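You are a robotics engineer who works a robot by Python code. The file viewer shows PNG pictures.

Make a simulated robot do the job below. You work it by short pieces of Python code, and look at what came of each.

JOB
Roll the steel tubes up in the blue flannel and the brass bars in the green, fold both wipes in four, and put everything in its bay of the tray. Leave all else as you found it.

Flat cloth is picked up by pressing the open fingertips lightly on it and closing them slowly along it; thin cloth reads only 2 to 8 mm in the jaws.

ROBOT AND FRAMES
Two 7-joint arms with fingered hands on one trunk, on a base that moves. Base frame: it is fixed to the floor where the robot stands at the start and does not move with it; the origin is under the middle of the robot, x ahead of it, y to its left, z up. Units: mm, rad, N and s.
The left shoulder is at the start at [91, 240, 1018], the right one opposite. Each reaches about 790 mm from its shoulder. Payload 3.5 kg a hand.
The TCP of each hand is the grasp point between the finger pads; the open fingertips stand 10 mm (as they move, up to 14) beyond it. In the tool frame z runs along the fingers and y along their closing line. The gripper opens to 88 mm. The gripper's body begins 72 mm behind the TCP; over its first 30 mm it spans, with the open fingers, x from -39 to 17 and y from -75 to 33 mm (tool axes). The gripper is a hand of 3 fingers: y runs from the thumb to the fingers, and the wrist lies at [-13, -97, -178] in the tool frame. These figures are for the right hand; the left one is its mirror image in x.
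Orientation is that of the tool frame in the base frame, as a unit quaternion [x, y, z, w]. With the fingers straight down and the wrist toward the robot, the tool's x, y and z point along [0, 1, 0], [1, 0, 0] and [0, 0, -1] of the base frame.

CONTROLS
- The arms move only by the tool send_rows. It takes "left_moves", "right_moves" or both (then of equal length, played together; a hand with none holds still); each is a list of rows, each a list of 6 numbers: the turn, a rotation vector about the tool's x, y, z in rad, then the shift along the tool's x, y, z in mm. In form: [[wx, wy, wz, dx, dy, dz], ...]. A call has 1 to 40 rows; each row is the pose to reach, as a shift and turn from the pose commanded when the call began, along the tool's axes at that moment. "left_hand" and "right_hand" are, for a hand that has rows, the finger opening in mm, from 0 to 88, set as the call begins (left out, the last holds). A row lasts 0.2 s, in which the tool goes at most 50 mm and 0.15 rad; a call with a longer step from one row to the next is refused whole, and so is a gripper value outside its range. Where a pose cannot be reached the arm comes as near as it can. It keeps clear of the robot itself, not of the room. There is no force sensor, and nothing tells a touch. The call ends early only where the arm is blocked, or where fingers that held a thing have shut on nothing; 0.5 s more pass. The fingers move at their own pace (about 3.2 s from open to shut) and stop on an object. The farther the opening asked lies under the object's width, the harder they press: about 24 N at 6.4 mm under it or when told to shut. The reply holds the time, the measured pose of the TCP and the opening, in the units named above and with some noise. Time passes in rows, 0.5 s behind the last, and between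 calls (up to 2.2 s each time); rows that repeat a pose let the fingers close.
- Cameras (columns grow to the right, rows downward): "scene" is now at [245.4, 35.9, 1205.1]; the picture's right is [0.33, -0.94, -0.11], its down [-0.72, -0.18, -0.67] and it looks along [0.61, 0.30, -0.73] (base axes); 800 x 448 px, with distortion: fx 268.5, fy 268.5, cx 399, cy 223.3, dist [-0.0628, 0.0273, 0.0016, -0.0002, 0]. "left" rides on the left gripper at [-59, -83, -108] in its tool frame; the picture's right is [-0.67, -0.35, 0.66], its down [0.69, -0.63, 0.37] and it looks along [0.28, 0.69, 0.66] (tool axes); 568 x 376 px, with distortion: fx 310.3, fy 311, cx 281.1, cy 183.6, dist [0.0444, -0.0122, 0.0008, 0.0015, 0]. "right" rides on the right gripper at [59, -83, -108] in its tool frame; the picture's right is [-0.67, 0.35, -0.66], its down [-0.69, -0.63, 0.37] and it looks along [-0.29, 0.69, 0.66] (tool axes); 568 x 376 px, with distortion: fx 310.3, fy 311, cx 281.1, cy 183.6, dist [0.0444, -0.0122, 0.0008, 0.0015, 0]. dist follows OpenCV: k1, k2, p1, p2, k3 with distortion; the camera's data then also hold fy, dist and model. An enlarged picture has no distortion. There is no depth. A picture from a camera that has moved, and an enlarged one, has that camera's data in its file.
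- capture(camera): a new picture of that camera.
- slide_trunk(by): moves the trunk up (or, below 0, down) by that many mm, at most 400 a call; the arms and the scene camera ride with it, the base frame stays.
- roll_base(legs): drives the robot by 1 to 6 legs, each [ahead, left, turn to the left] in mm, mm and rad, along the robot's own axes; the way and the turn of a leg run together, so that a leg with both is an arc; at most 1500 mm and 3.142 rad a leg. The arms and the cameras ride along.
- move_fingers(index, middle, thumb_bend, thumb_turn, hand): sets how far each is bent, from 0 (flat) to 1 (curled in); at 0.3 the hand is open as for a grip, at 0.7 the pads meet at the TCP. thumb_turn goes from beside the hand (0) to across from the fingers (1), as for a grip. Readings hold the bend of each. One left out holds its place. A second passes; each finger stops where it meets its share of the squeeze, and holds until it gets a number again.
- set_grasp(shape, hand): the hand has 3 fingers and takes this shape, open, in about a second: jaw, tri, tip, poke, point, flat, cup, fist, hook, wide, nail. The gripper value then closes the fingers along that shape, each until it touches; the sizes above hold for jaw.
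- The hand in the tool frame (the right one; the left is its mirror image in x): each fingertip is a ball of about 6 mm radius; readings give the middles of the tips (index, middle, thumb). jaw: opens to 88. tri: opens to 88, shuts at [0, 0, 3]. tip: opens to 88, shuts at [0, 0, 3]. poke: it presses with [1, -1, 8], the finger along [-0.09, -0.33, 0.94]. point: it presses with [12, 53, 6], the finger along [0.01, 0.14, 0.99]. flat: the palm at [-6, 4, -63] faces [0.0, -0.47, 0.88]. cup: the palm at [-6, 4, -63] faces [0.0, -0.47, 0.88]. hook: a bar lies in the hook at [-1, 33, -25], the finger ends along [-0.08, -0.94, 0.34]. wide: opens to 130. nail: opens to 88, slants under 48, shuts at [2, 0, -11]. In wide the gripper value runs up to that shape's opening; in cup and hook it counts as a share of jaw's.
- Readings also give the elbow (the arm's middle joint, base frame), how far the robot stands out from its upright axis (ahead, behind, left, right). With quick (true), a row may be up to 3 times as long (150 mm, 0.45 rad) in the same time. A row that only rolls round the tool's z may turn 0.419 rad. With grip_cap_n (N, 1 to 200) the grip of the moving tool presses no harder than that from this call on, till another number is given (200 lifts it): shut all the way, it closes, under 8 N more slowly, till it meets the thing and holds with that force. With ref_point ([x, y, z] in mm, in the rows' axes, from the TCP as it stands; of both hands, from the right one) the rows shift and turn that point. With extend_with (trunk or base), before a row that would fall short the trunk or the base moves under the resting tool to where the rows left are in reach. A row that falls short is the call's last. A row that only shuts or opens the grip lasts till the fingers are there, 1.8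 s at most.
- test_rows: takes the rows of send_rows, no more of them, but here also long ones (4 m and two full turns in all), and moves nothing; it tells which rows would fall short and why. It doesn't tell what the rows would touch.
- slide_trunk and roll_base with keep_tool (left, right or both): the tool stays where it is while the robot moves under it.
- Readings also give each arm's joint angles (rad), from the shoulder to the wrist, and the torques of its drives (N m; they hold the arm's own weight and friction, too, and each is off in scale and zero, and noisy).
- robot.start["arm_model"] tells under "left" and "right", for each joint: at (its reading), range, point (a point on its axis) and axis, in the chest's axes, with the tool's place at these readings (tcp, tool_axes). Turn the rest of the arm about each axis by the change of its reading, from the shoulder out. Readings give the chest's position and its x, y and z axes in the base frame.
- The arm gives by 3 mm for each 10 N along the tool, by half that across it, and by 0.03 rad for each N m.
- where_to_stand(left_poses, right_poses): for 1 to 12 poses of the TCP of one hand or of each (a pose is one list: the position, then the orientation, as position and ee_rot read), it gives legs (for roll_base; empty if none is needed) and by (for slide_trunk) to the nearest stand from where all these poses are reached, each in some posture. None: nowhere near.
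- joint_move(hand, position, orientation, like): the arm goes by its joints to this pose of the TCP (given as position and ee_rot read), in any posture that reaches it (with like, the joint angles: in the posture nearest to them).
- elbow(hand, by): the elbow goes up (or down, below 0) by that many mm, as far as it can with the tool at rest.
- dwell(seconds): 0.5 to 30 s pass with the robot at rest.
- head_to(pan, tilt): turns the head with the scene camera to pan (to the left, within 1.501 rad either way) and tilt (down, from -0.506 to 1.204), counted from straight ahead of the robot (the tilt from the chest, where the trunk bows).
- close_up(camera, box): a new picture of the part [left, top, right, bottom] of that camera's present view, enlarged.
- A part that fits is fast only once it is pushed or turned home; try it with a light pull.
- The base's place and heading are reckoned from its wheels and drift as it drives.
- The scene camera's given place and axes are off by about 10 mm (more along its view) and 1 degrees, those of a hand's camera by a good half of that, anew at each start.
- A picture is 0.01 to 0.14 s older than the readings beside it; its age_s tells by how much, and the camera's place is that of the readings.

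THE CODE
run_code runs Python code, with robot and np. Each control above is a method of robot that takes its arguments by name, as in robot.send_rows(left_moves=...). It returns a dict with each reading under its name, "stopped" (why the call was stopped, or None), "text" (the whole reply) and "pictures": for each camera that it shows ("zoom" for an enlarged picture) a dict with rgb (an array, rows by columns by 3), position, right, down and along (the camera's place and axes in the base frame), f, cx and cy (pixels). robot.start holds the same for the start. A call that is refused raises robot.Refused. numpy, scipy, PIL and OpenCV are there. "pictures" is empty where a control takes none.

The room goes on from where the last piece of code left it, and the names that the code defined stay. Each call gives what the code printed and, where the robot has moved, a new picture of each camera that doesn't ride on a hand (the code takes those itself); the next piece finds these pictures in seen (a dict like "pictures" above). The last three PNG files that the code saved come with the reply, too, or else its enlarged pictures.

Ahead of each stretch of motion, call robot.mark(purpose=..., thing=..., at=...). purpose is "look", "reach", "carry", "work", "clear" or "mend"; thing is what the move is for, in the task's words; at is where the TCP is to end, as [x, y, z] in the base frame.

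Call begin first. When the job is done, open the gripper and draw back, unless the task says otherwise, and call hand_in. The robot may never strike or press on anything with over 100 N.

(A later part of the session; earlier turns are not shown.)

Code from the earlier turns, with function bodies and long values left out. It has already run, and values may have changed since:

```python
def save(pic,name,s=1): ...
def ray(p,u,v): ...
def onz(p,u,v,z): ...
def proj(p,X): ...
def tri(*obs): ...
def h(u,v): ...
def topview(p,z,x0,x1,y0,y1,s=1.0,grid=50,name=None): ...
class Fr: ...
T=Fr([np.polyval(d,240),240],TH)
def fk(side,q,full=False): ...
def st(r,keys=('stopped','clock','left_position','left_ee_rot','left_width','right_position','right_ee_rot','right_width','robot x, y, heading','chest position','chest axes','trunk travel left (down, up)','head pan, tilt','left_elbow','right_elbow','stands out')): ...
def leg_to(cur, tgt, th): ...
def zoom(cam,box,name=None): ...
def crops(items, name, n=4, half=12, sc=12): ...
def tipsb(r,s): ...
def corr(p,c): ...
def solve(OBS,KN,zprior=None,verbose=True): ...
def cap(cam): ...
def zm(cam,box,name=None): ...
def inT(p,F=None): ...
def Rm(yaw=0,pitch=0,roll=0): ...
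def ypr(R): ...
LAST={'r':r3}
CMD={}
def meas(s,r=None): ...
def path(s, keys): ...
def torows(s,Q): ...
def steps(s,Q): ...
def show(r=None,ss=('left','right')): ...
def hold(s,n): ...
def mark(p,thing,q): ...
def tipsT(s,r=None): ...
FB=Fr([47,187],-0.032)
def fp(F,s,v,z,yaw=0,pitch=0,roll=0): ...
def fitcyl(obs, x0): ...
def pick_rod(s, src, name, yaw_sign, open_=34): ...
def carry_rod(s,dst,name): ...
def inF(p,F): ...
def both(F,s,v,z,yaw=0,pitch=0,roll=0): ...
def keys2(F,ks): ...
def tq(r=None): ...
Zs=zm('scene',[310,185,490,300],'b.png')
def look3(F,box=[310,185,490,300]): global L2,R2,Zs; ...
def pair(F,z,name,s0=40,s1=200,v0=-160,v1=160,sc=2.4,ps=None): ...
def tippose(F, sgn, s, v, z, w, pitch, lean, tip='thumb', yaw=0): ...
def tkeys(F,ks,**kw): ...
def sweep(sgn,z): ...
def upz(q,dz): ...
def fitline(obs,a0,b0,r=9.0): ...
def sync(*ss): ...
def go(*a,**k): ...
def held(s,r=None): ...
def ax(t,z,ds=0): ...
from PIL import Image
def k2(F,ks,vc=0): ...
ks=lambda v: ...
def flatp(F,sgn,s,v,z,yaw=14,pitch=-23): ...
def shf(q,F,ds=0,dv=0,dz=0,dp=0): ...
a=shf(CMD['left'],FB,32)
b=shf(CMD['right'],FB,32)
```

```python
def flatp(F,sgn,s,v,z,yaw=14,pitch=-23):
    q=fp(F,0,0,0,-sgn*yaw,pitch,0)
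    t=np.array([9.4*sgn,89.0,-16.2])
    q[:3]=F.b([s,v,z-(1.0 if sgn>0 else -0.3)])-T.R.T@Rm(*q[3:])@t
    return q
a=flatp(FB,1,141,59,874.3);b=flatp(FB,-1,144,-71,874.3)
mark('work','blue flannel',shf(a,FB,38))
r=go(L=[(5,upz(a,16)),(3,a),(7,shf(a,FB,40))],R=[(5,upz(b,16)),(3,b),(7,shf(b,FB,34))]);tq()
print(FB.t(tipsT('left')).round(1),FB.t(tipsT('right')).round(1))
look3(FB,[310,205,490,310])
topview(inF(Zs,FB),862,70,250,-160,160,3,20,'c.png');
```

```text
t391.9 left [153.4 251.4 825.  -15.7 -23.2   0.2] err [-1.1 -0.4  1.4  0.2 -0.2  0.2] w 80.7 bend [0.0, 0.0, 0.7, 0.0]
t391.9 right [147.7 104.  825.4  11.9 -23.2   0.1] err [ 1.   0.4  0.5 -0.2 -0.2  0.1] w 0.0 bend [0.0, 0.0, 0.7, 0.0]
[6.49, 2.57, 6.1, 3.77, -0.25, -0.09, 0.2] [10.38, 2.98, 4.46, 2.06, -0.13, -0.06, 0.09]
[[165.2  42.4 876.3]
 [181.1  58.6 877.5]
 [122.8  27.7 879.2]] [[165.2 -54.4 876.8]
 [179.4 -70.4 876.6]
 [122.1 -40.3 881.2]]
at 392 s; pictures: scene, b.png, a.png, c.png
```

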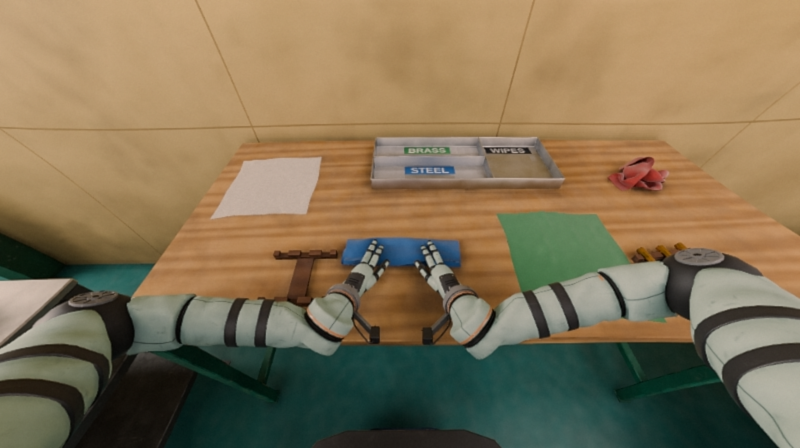

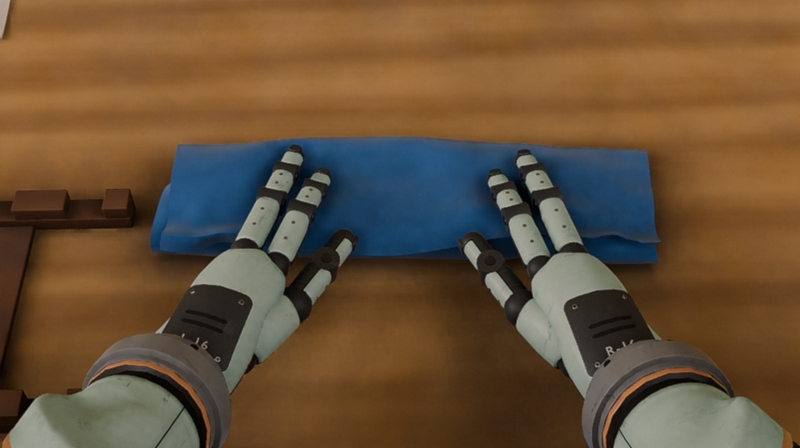

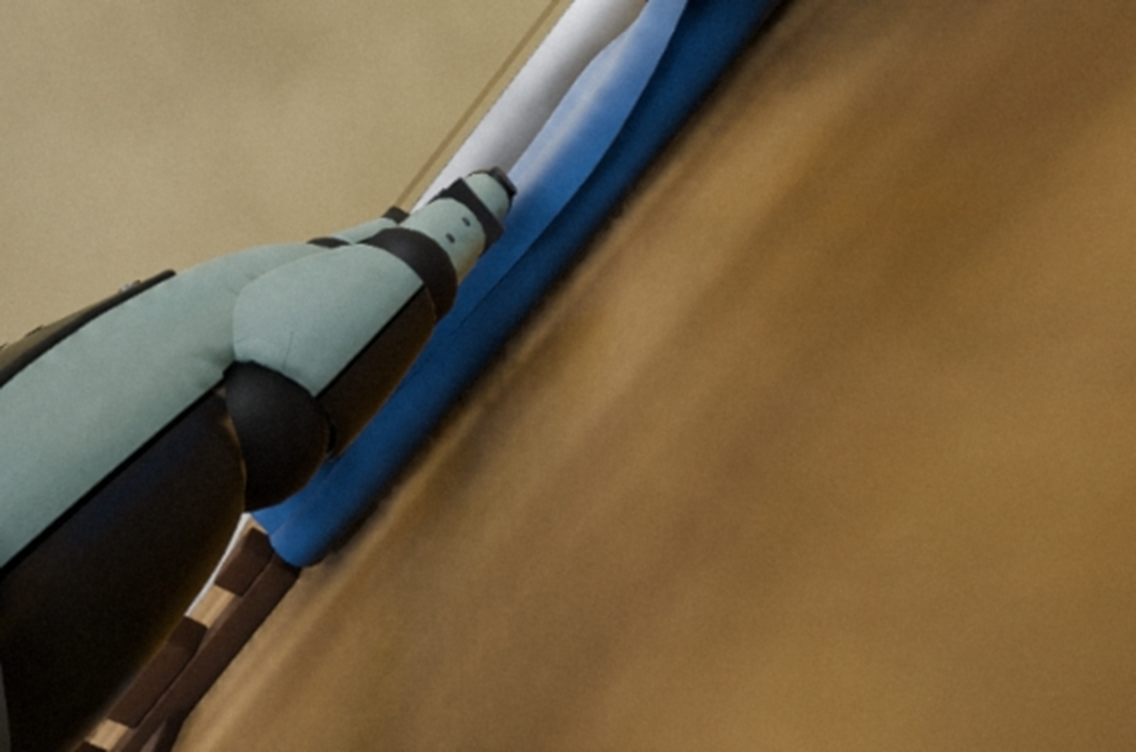

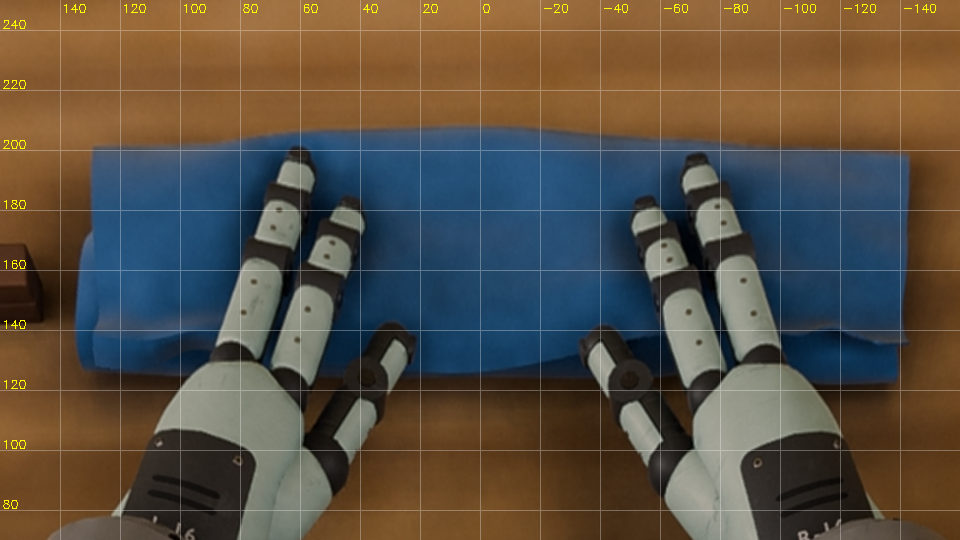

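```python
a=shf(CMD['left'],FB,-44,0,-0.6);b=shf(CMD['right'],FB,-46,0,-0.6)
mark('mend','blue flannel',a)
r=go(L=[(8,a)],R=[(8,b)]);tq()
look3(FB,[310,205,490,310])
topview(inF(Zs,FB),862,70,250,-160,160,3,20,'c.png');
```

```text
t393.9 left [109.8 252.4 824.3 -15.7 -23.2   0.2] err [-0.8 -0.7  1.3  0.2 -0.2  0.2] w 0.0 bend [0.0, 0.0, 0.7, 0.0]
t393.9 right [101.3 105.4 825.4  11.9 -23.2   0.1] err [ 0.5  0.4  1.1 -0.2 -0.2  0.1] w 80.7 bend [0.0, 0.0, 0.7, 0.0]
[5.67, 2.64, 5.21, 4.62, -0.18, -0.08, 0.15] [8.11, 2.53, 3.51, 2.88, 0.04, 0.01, 0.17]
at 394 s; pictures: scene, b.png, a.png, c.png
```

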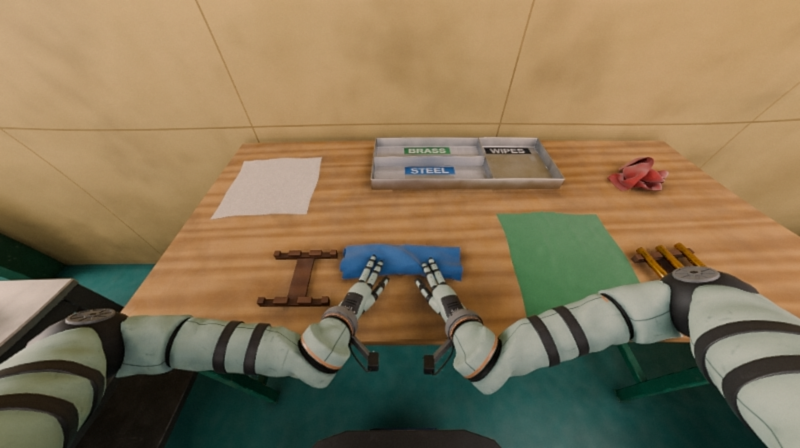

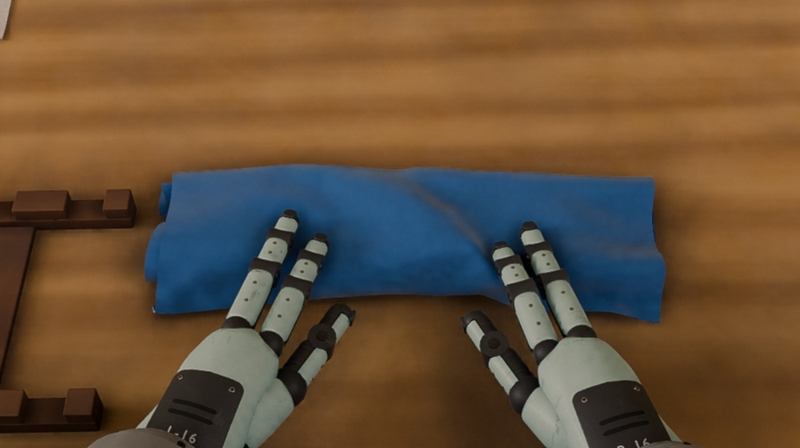

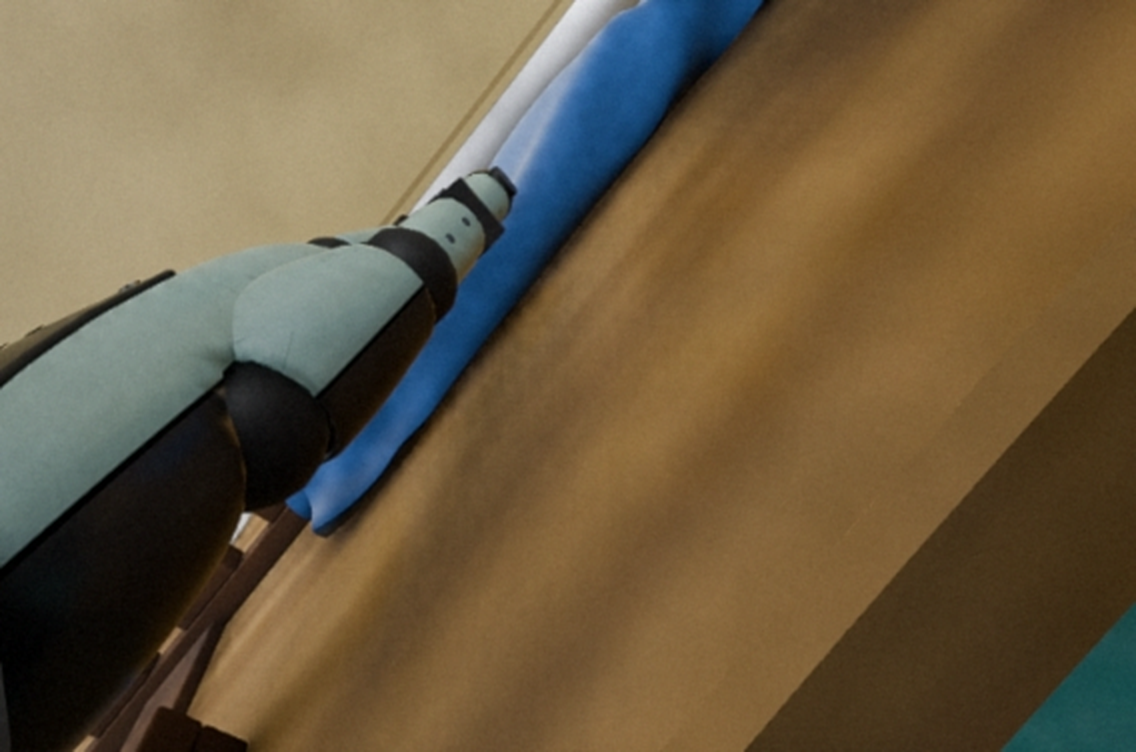

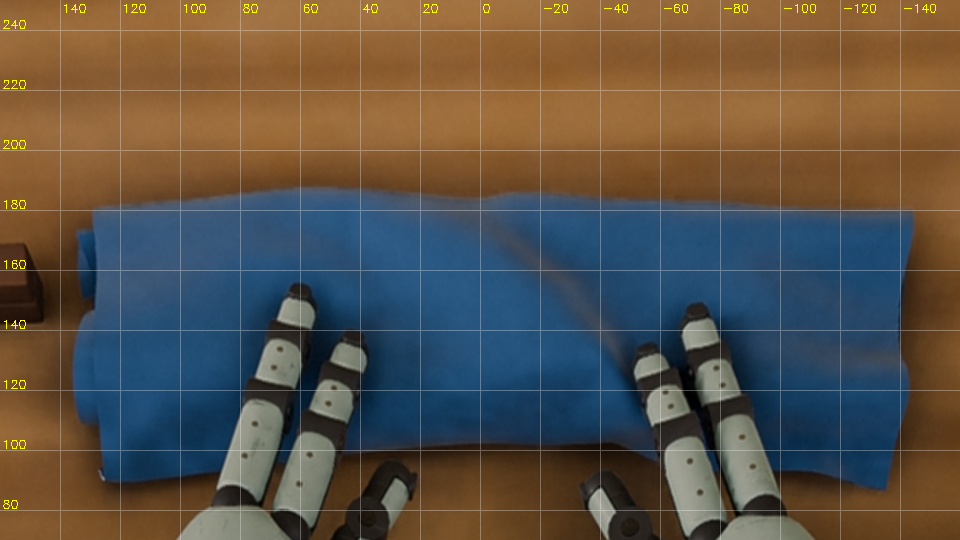

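```python
a=CMD['left'].copy();b=CMD['right'].copy()
mark('clear','blue flannel',fp(FB,70,110,960))
r=go(L=[(2,upz(a,18)),(5,fp(FB,60,105,950,0,0))],R=[(2,upz(b,18)),(5,fp(FB,70,-190,960,20,0))])
for s in('left','right'):
    r=robot.set_grasp(shape='jaw',hand=s);LAST['r']=r
print(r['text'])
Zb=zm('scene',[310,205,490,310],'b.png')
```

```text
t396.1 left [110.1 288.7 951.   -1.8   0.    0. ] err [-0.2 -1.3  1.   0.1  0.   0. ] w 0.0 bend [0.0, 0.0, 0.7, 0.0]
t396.1 right [111.4  -5.3 960.6  18.2  -0.3  -0.1] err [ 0.5 -0.2  0.6  0.1 -0.3 -0.1] w 0.0 bend [0.0, 0.0, 0.7, 0.0]
clock: 397.9
left_position: [514.5, 548.6, 950.9]
left_ee_rot: [0.6, 0.8, 0.0, 0.0]
left_width: 87.0
left_shape: jaw
left_bend: [0.31, 0.3, 0.29, 0.97]
left_fingertips: [[-5.4, 48.2, 3.1], [9.7, 50.6, 2.4], [0.1, -50.7, 0.7]]
left_joint angles: [1.147, 0.927, -1.131, 2.307, 1.318, -1.962, 2.162]
left_joint torques: [7.17, 3.21, 6.92, 2.09, -0.17, -0.06, 0.12]
left_elbow: [303.0, 798.0, 1121.0]
right_position: [606.7, 269.5, 960.4]
right_ee_rot: [0.452, 0.892, 0.002, 0.002]
right_width: 82.1
right_shape: jaw
right_bend: [0.28, 0.28, 0.32, 0.9]
right_fingertips: [[5.0, 51.8, 1.2], [-8.7, 52.2, 2.8], [9.2, -43.0, 3.6]]
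right_joint angles: [1.574, 1.358, -1.679, 2.356, 1.07, -1.075, 1.644]
right_joint torques: [9.32, 2.81, 5.19, 0.29, -0.12, 0.0, 0.06]
right_elbow: [518.0, -63.0, 1251.0]
trunk travel left (down, up): [-259.0, 195.0]
robot x, y, heading: [143.8, 314.2, 0.304]
stands out: [490.0, 260.0, 480.0, 540.0]
chest position: [149.6, 315.4, 1183.9]
chest axes: [[0.9485, 0.2992, -0.1041], [-0.3008, 0.9537, 0.0003], [0.0994, 0.031, 0.9946]]
head pan, tilt: [0.0, 0.719]
at 398 s; pictures: scene, b.png
```

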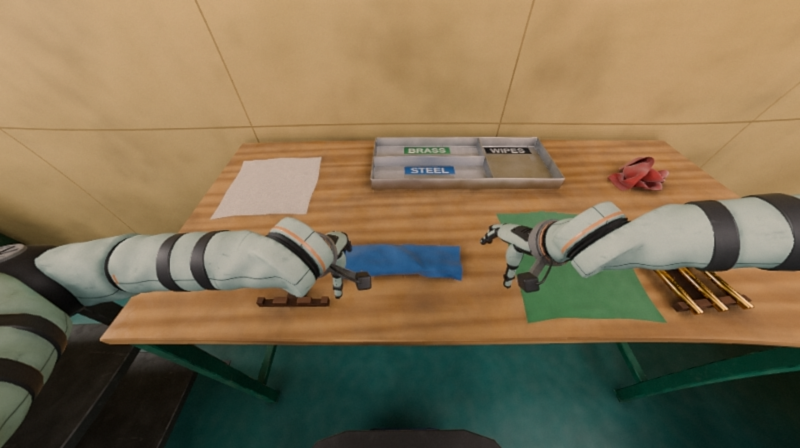

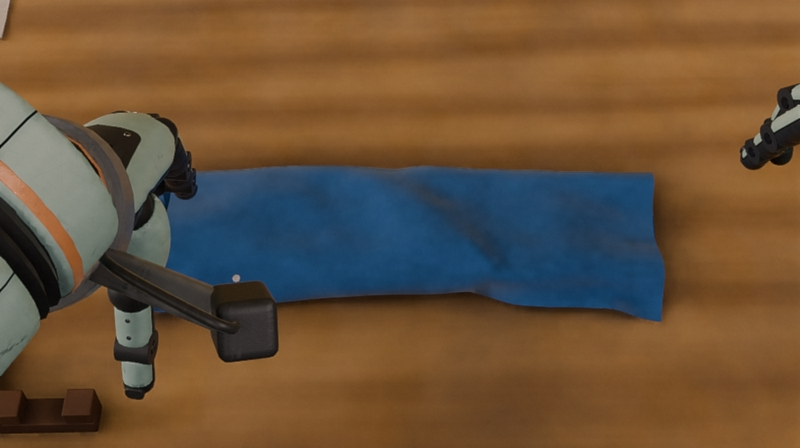

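```python
robot.mark(purpose='look',thing='green flannel',at=[float(x) for x in LAST['r']['right_position']])
r=robot.head_to(pan=-1.0,tilt=1.0);LAST['r']=r
p=cap('scene');save(p,'s.png',1.5)
topview(inT(p),0,-900,500,-1500,700,0.5,100,'b.png');
```

```text
at 400 s; pictures: scene, s.png, b.png
```

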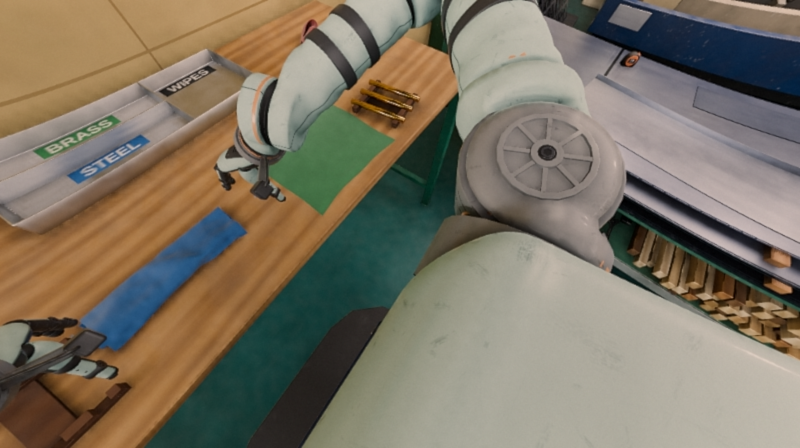

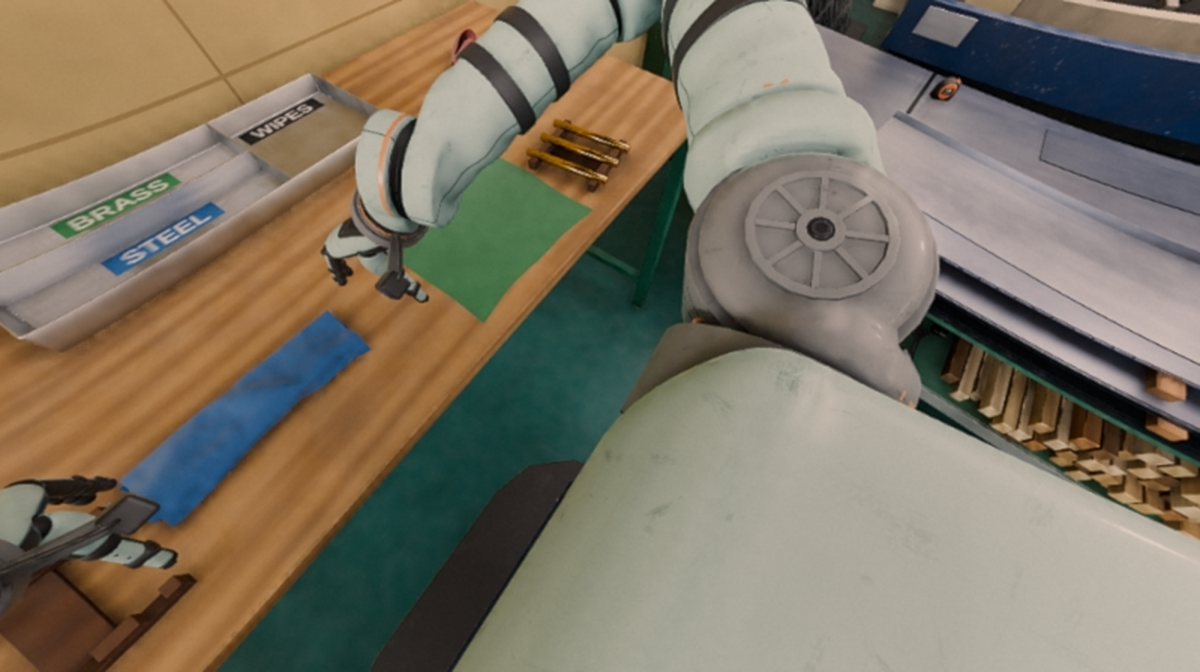

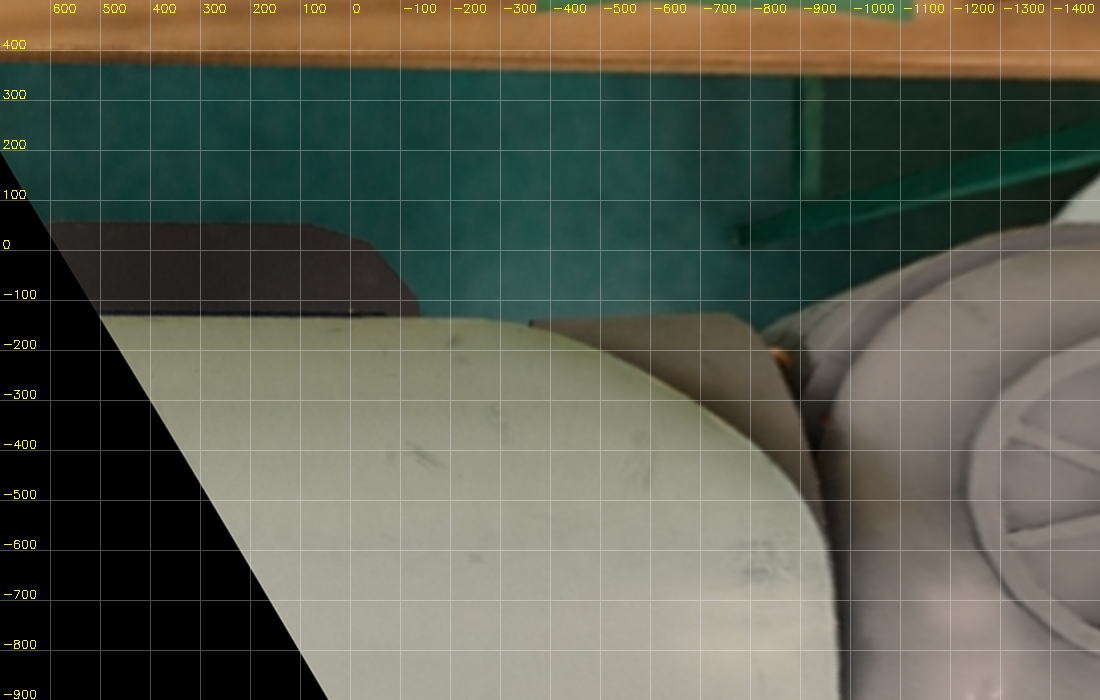

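```python
P_right0=p
for (u,v) in [(628,176),(790,272),(615,212),(632,60)]:
    print((u,v),[onz(inT(p),u,v,z).round(0).tolist() for z in (0,400,800,900)])
print(T.t(np.array([143.8,314.2,0])))
```

```text
(628, 176) [[-1093.0, -1854.0, 0.0], [-836.0, -1276.0, 400.0], [-579.0, -698.0, 800.0], [-514.0, -554.0, 900.0]]
(790, 272) [[-2044.0, -1631.0, 0.0], [-1507.0, -1119.0, 400.0], [-969.0, -607.0, 800.0], [-835.0, -479.0, 900.0]]
(615, 212) [[-1057.0, -1458.0, 0.0], [-811.0, -997.0, 400.0], [-564.0, -536.0, 800.0], [-502.0, -421.0, 900.0]]
(632, 60) [[-908.0, -3602.0, 0.0], [-706.0, -2510.0, 400.0], [-503.0, -1417.0, 800.0], [-452.0, -1144.0, 900.0]]
[-315.   180.5    0. ]
at 400 s; pictures: none, as the robot has not moved
```

```python
robot.mark(purpose='reach',thing='brass bars',at=[float(x) for x in T.b(np.array([115,-400,960.]))])
r=robot.roll_base(legs=[[4,-395,0]]);LAST['r']=r;print(r['stopped'],r['robot x, y, heading'] if 'robot x, y, heading' in r else r['text'])
P_right1=cap('scene');save(P_right1,'a.png',1.5)
r=robot.head_to(pan=0,tilt=0.72);LAST['r']=r;sync();show()
p=cap('scene');save(p,'s.png',2)
```

```text
None [268.9, -65.1, 0.306]
t404.1 left [ 108.4 -112.4  951.4   -1.8    0.     0. ] err [-0.9  0.2  1.2  0.   0.   0. ] w 87.0 bend [0.31, 0.3, 0.29, 0.97]
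t404.1 right [ 110.7 -406.3  960.4   18.2   -0.3   -0.1] err [-0.9  0.2  1.2  0.   0.   0. ] w 82.9 bend [0.3, 0.3, 0.34, 0.97]
at 404 s; pictures: scene, a.png, s.png
```

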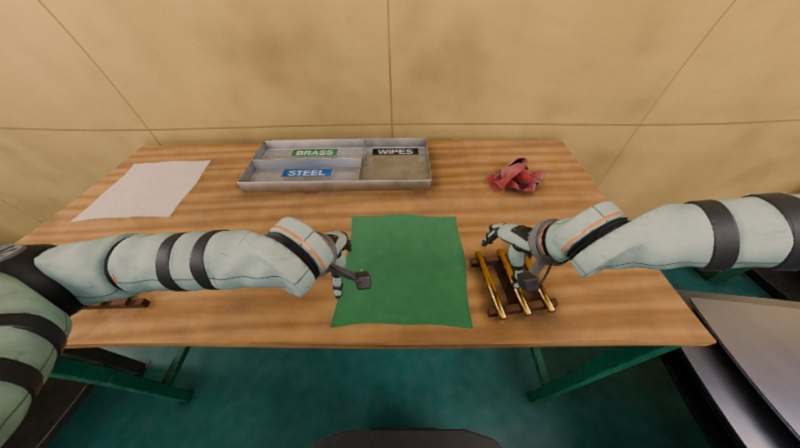

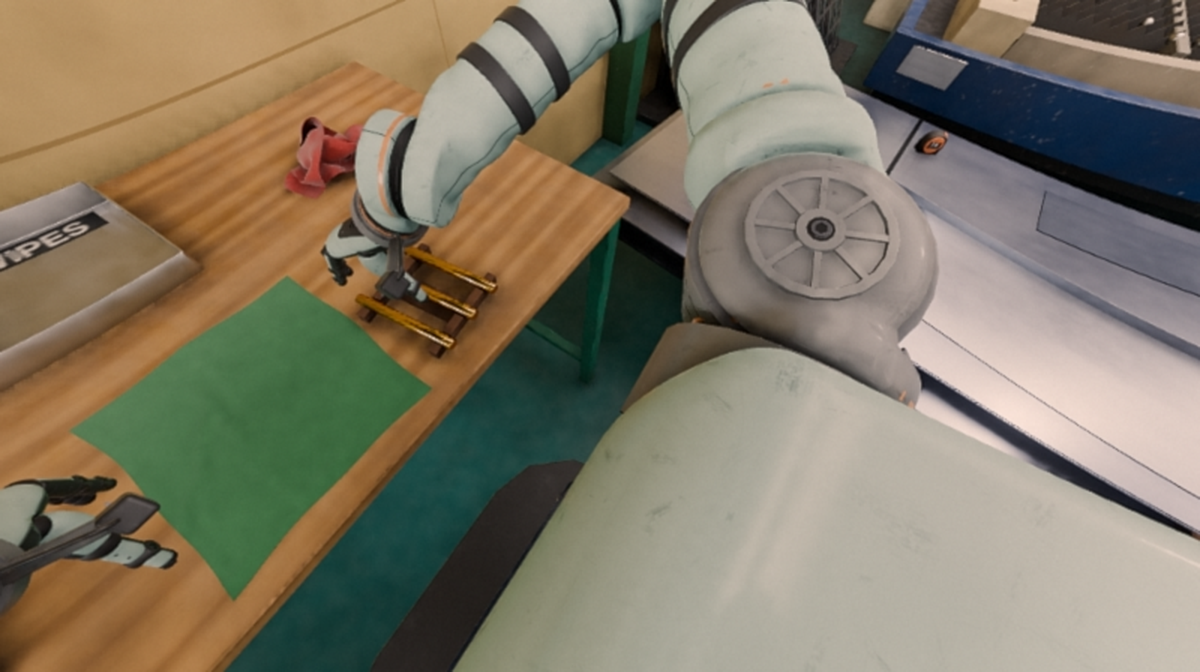

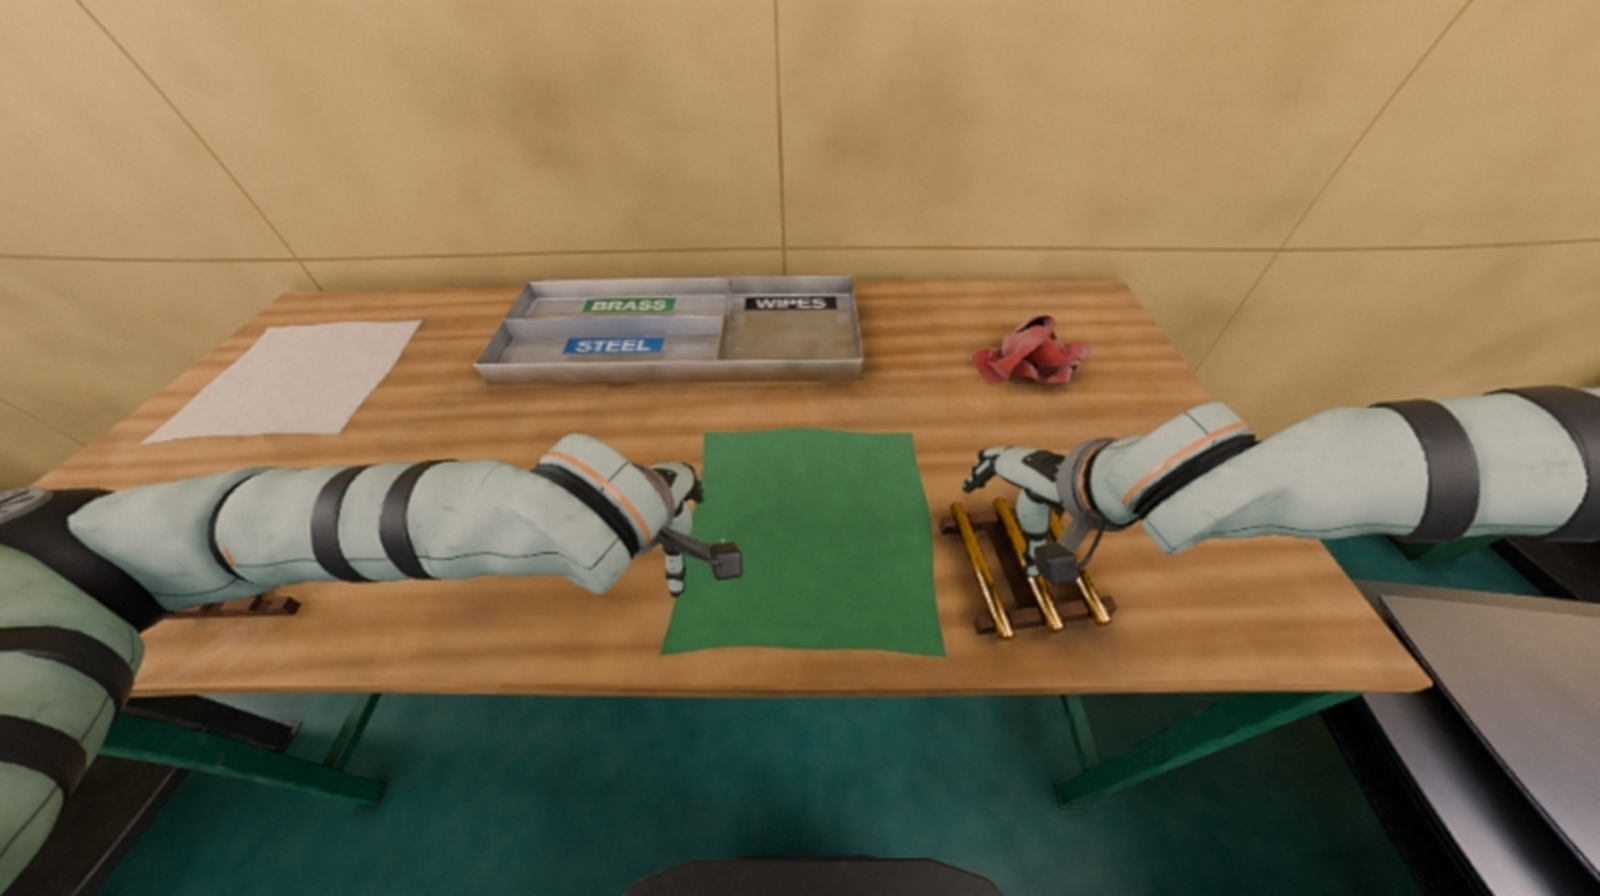

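```python
Zg=zm('scene',[300,205,520,340],None);Zr=zm('scene',[450,235,590,325],'b.png');R2=cap('right');L2=cap('left');save(R2,'c.png',2)
Image.fromarray(np.hstack([topview(inT(Zg),851,0,370,-400,-40,2.2,20),topview(inT(Zr),868,0,370,-580,-360,2.2,20)])).save('a.png')
print('tape',tri((inT(P_right0),947/1.5,88/1.5),(inT(P_right1),931/1.5,143/1.5)))
```

```text
tape (array([ -576.2, -1858.2,   642.4]), [1.4, 1.4])
at 404 s; pictures: b.png, c.png, a.png
```

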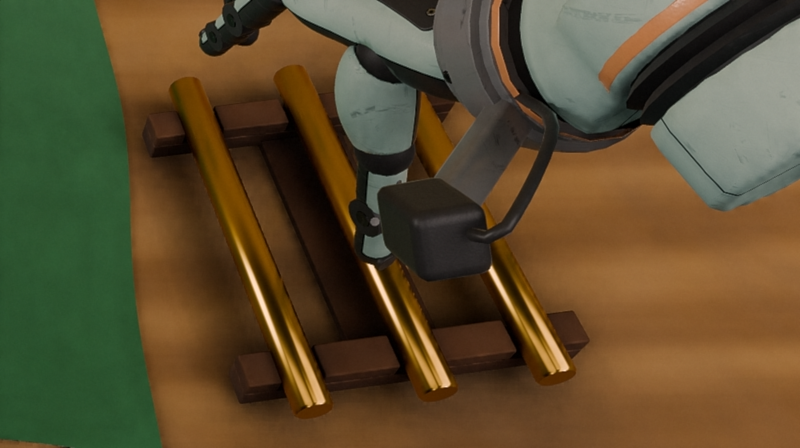

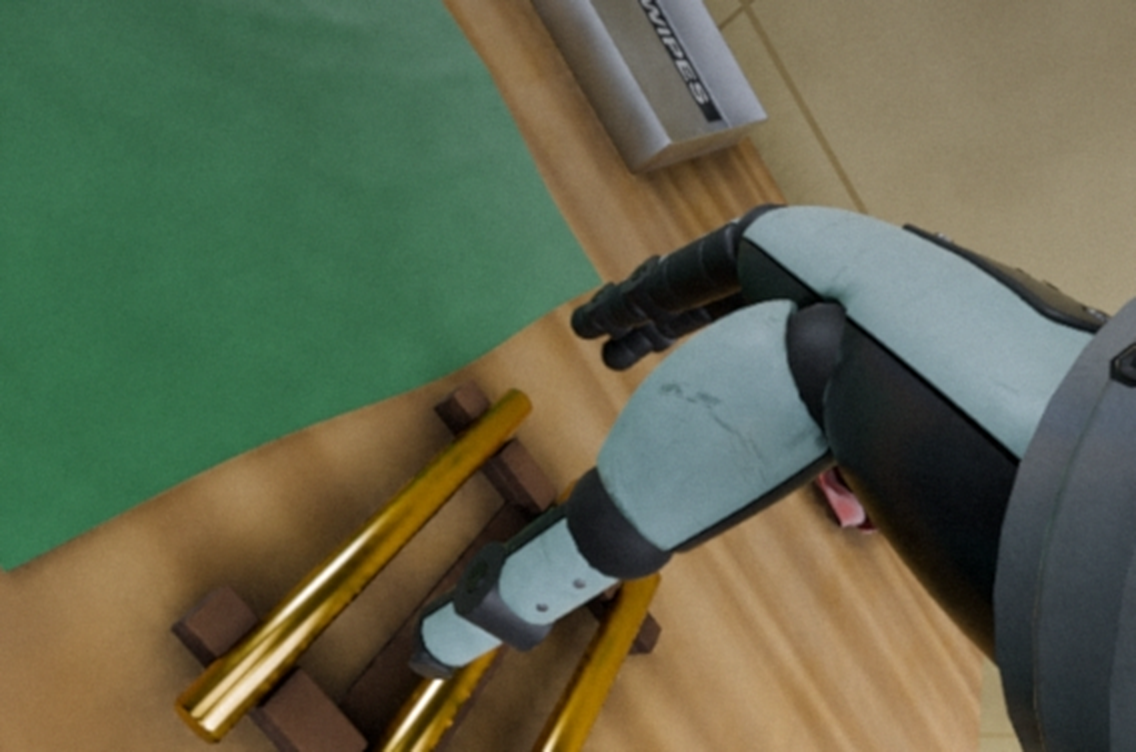

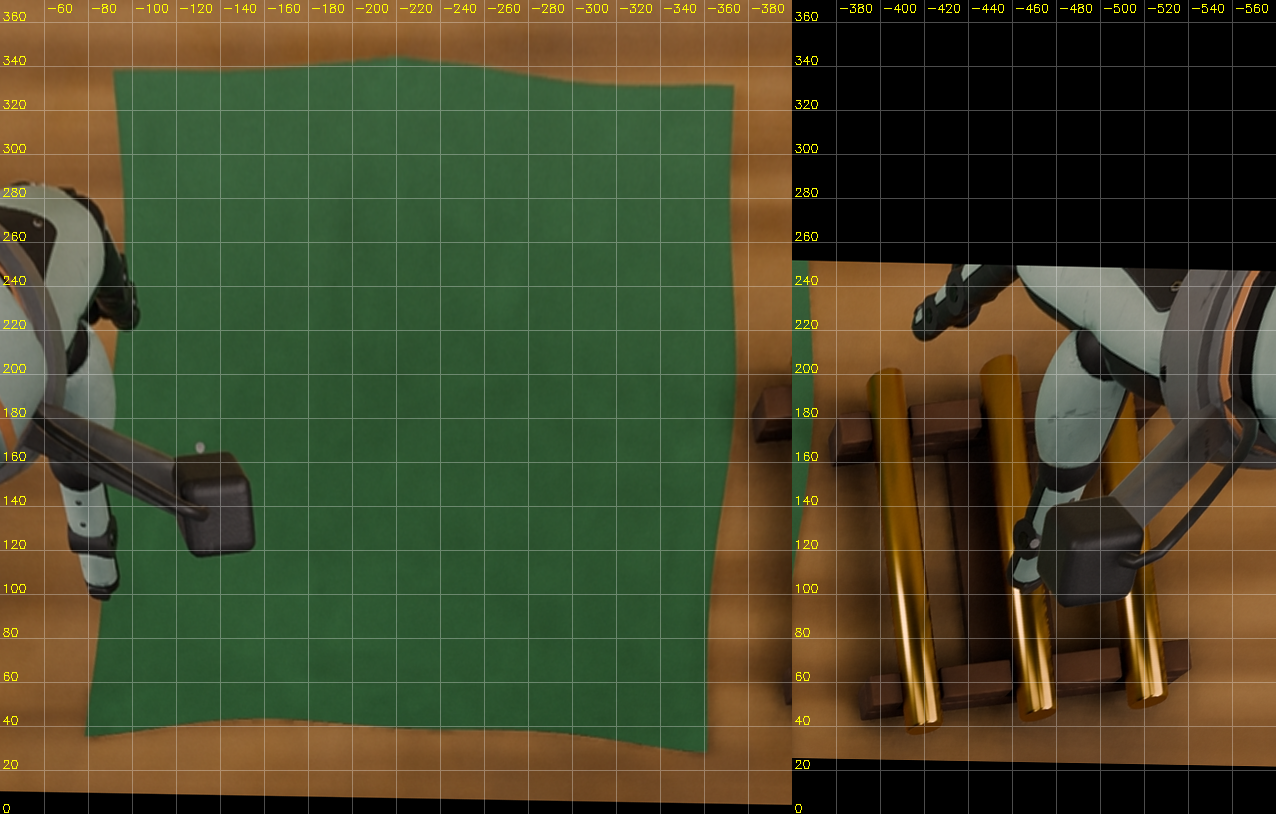

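```python
Za=zm('right',[70,320,160,376],'a.png');Zb=zm('right',[215,175,305,235],'c.png');Zc=zm('scene',[485,295,565,325],'b.png')
print(tri((inT(Zr),313,411),(inT(R2),*h(197,722))),tri((inT(Zr),186,88),(inT(R2),*h(517,402))))
```

```text
(array([  40.9, -420.7,  864.4]), [0.9, 0.9]) (array([ 190.6, -399.8,  876. ]), [0.2, 0.2])
at 404 s; pictures: a.png, c.png, b.png
```

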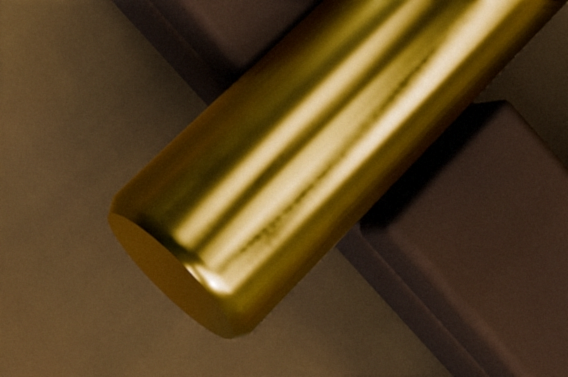

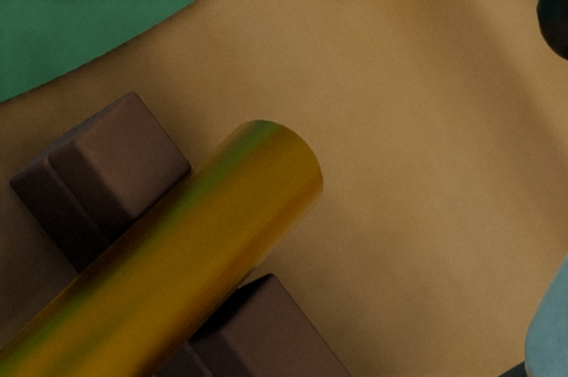

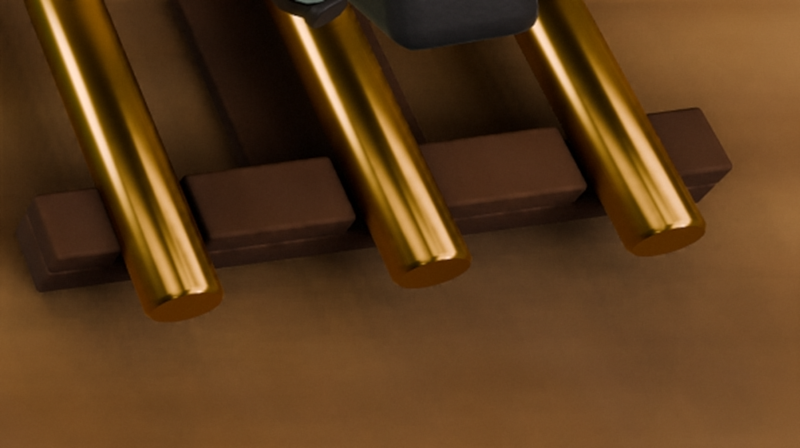

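```python
print(tri((inT(Zc),184,305),(inT(Za),169,276)))
print('far ends (silhouette corner mid)',tri((inT(Zr),185,84),(inT(Zb),282,158)))
for z in (866,868,870):
    print(z,[onz(inT(Zc),*q,z).round(1).tolist() for q in [(184,305),(436,272),(668,241)]],[onz(inT(Zr),*q,z).round(1).tolist() for q in [(185,84),(290,73)]],onz(inT(Za),169,276,z).round(1),onz(inT(Zb),282,158,z).round(1))
print('dia',np.linalg.norm(onz(inT(Za),108,215,867)-onz(inT(Za),236,338,867)),np.linalg.norm(onz(inT(Zc),145,311,867)-onz(inT(Zc),222,298,867)))
```

```text
(array([  39.6, -419.9,  867.9]), [0.5, 0.5])
far ends (silhouette corner mid) (array([ 193.8, -400.3,  874.7]), [0.1, 0.1])
866 [[40.0, -421.0, 866.0], [45.8, -473.9, 866.0], [51.4, -523.3, 866.0]] [[199.8, -403.3, 866.0], [205.2, -455.4, 866.0]] [  40.2 -419.9  866. ] [ 202.3 -401.1  866. ]
868 [[39.2, -420.2, 868.0], [45.0, -472.9, 868.0], [50.6, -522.1, 868.0]] [[198.4, -402.6, 868.0], [203.8, -454.4, 868.0]] [  39.9 -419.6  868. ] [ 200.4 -401.   868. ]
870 [[38.4, -419.4, 870.0], [44.2, -471.9, 870.0], [49.7, -520.9, 870.0]] [[197.0, -401.9, 870.0], [202.3, -453.5, 870.0]] [  39.5 -419.2  870. ] [ 198.5 -400.8  870. ]
dia 14.95311002560113 16.33434034479549
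at 404 s; pictures: none, as the robot has not moved
```

```python
FG=Fr([38,-221],-0.033)
B=[np.array([119.5,-410.7,868.8,96.6,0,0]),np.array([124.8,-463.2,868.8,96.6,0,0]),np.array([130.3,-512.6,868.8,96.6,0,0])]
mark('reach','brass bars',B[0])
hv=upz(B[0],32)
r=go(L=[(12,fp(FG,30,190,905))],R=[(15,hv)],rh=30,lh=24)
R2=cap('right');L2=cap('left');save(R2,'c.png',2);save(L2,'b.png',2)
topview(inT(R2),868,20,240,-560,-340,3.5,20,'a.png');
```

```text
t407.6 left [ 73.3 -31.9 906.5  -1.8   0.    0. ] err [-1.   0.1  1.5  0.1  0.   0. ] w 24.4 bend [0.59, 0.59, 0.59, 1.0]
t407.6 right [ 118.4 -410.6  902.    96.5    0.2    0.3] err [-1.1  0.1  1.2 -0.1  0.2  0.3] w 29.6 bend [0.56, 0.56, 0.56, 1.0]
at 408 s; pictures: scene, c.png, b.png, a.png
```

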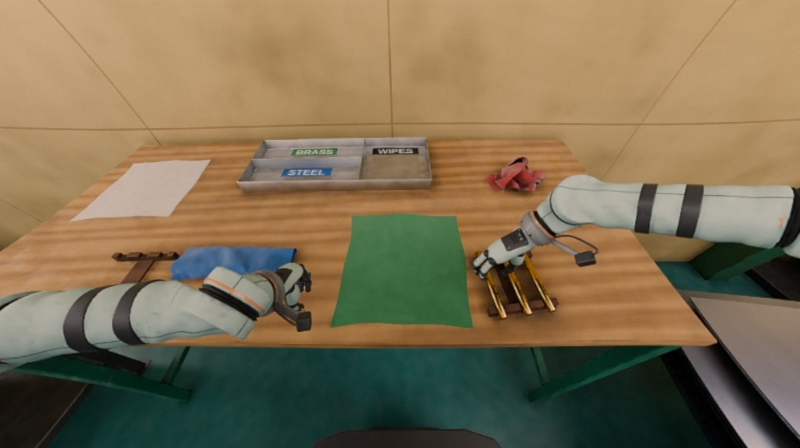

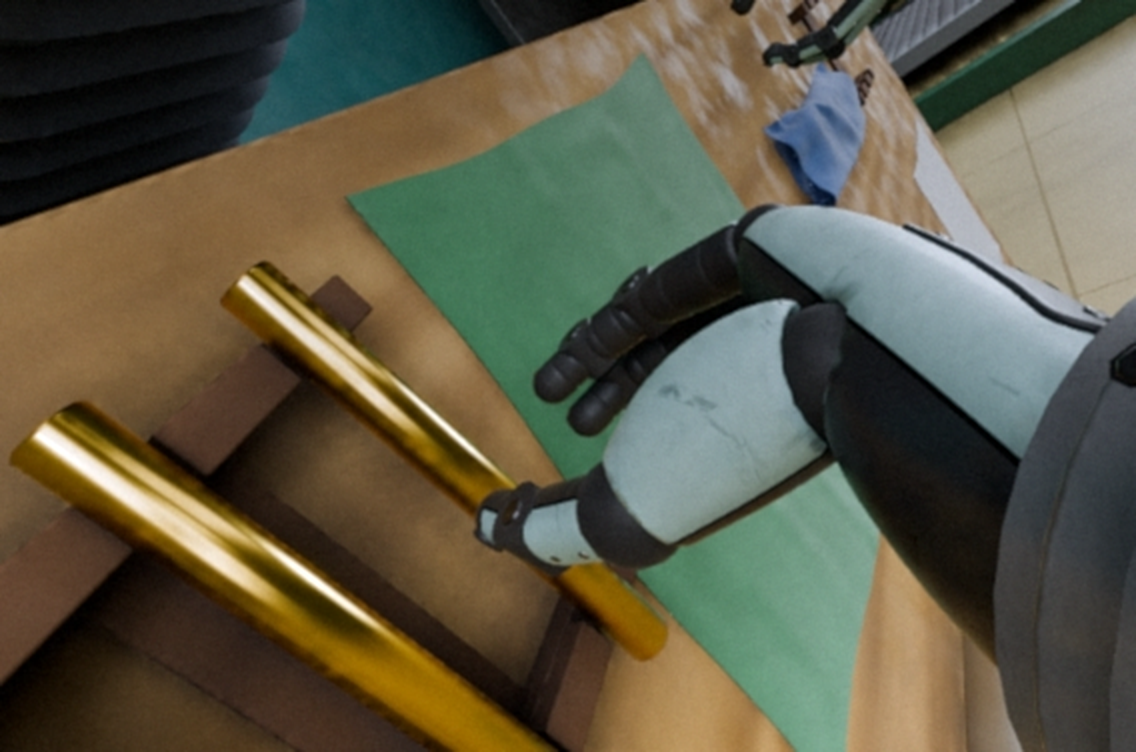

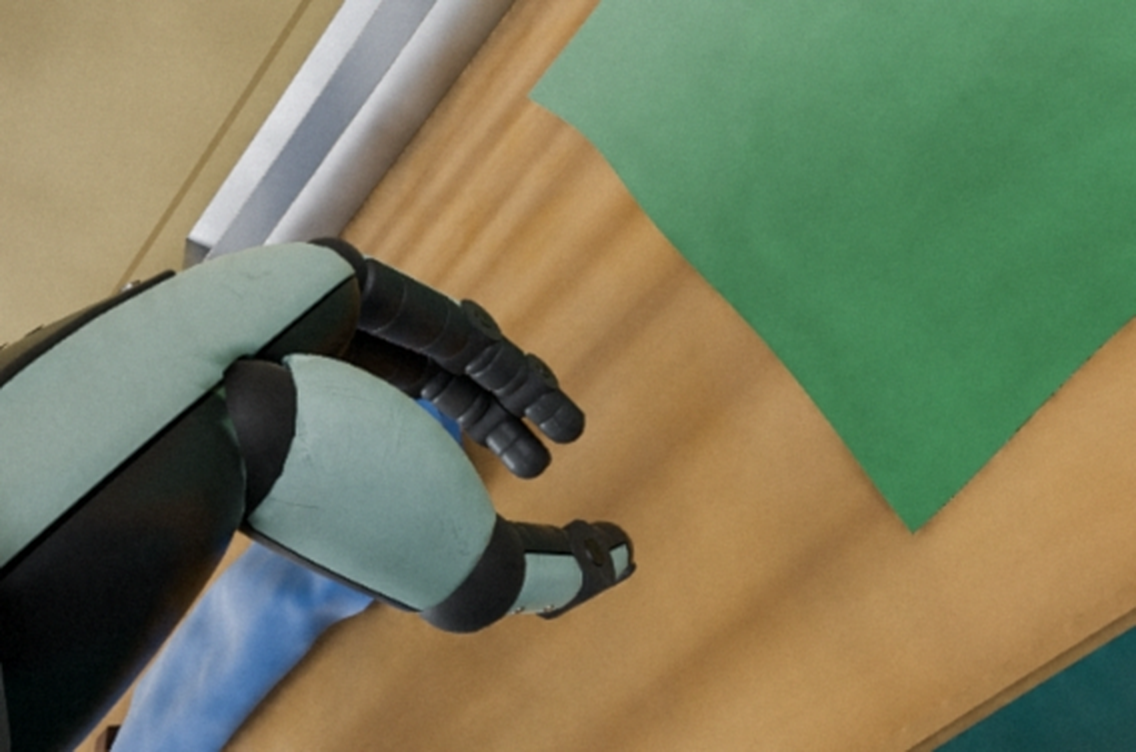

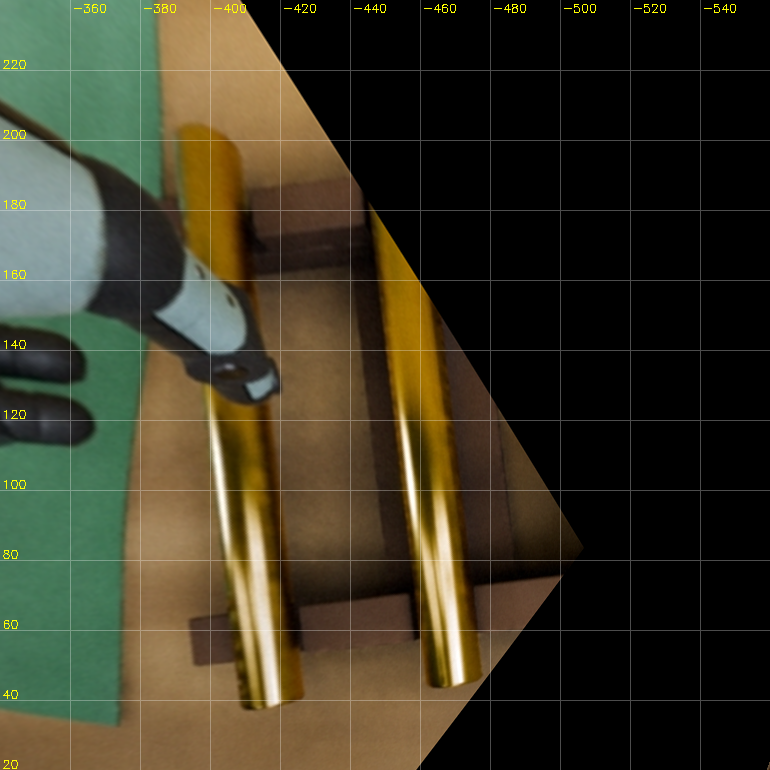

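```python
B=[np.array([120.3,-409.7,869.4,96.6,0,0]),np.array([125.6,-462.0,869.4,96.6,0,0]),np.array([131,-511.5,869.4,96.6,0,0])]
go(R=[(4,B[0])])
r=go(R=hold('right',1),rh=0,grip_cap_n=24);print(r['right_fingertips'],held('right'));tq()
R2=cap('right');save(R2,'c.png',2);Zr=zm('scene',[450,235,590,325],'b.png');Za=zm('right',[365,20,450,115],'a.png')
```

```text
t408.7 right [ 119.5 -409.5  870.6   96.4    0.1    0.2] err [-0.8  0.2  1.2 -0.2  0.1  0.2] w 29.6 bend [0.56, 0.56, 0.56, 1.0]
t410.4 right [ 119.5 -409.6  870.6   96.4    0.2    0.3] err [-0.8  0.1  1.2 -0.2  0.2  0.3] w 7.0 bend [0.66, 0.67, 0.64, 1.0]
[[5.8, 9.2, 3.6], [-8.9, 10.0, 3.2], [-0.4, -13.6, 2.4]] 23.2
[5.36, 4.71, 5.99, 3.05, -0.17, -0.01, 0.15] [11.81, 4.47, 5.73, 0.69, 0.3, 0.21, 0.1]
at 410 s; pictures: scene, c.png, b.png, a.png
```

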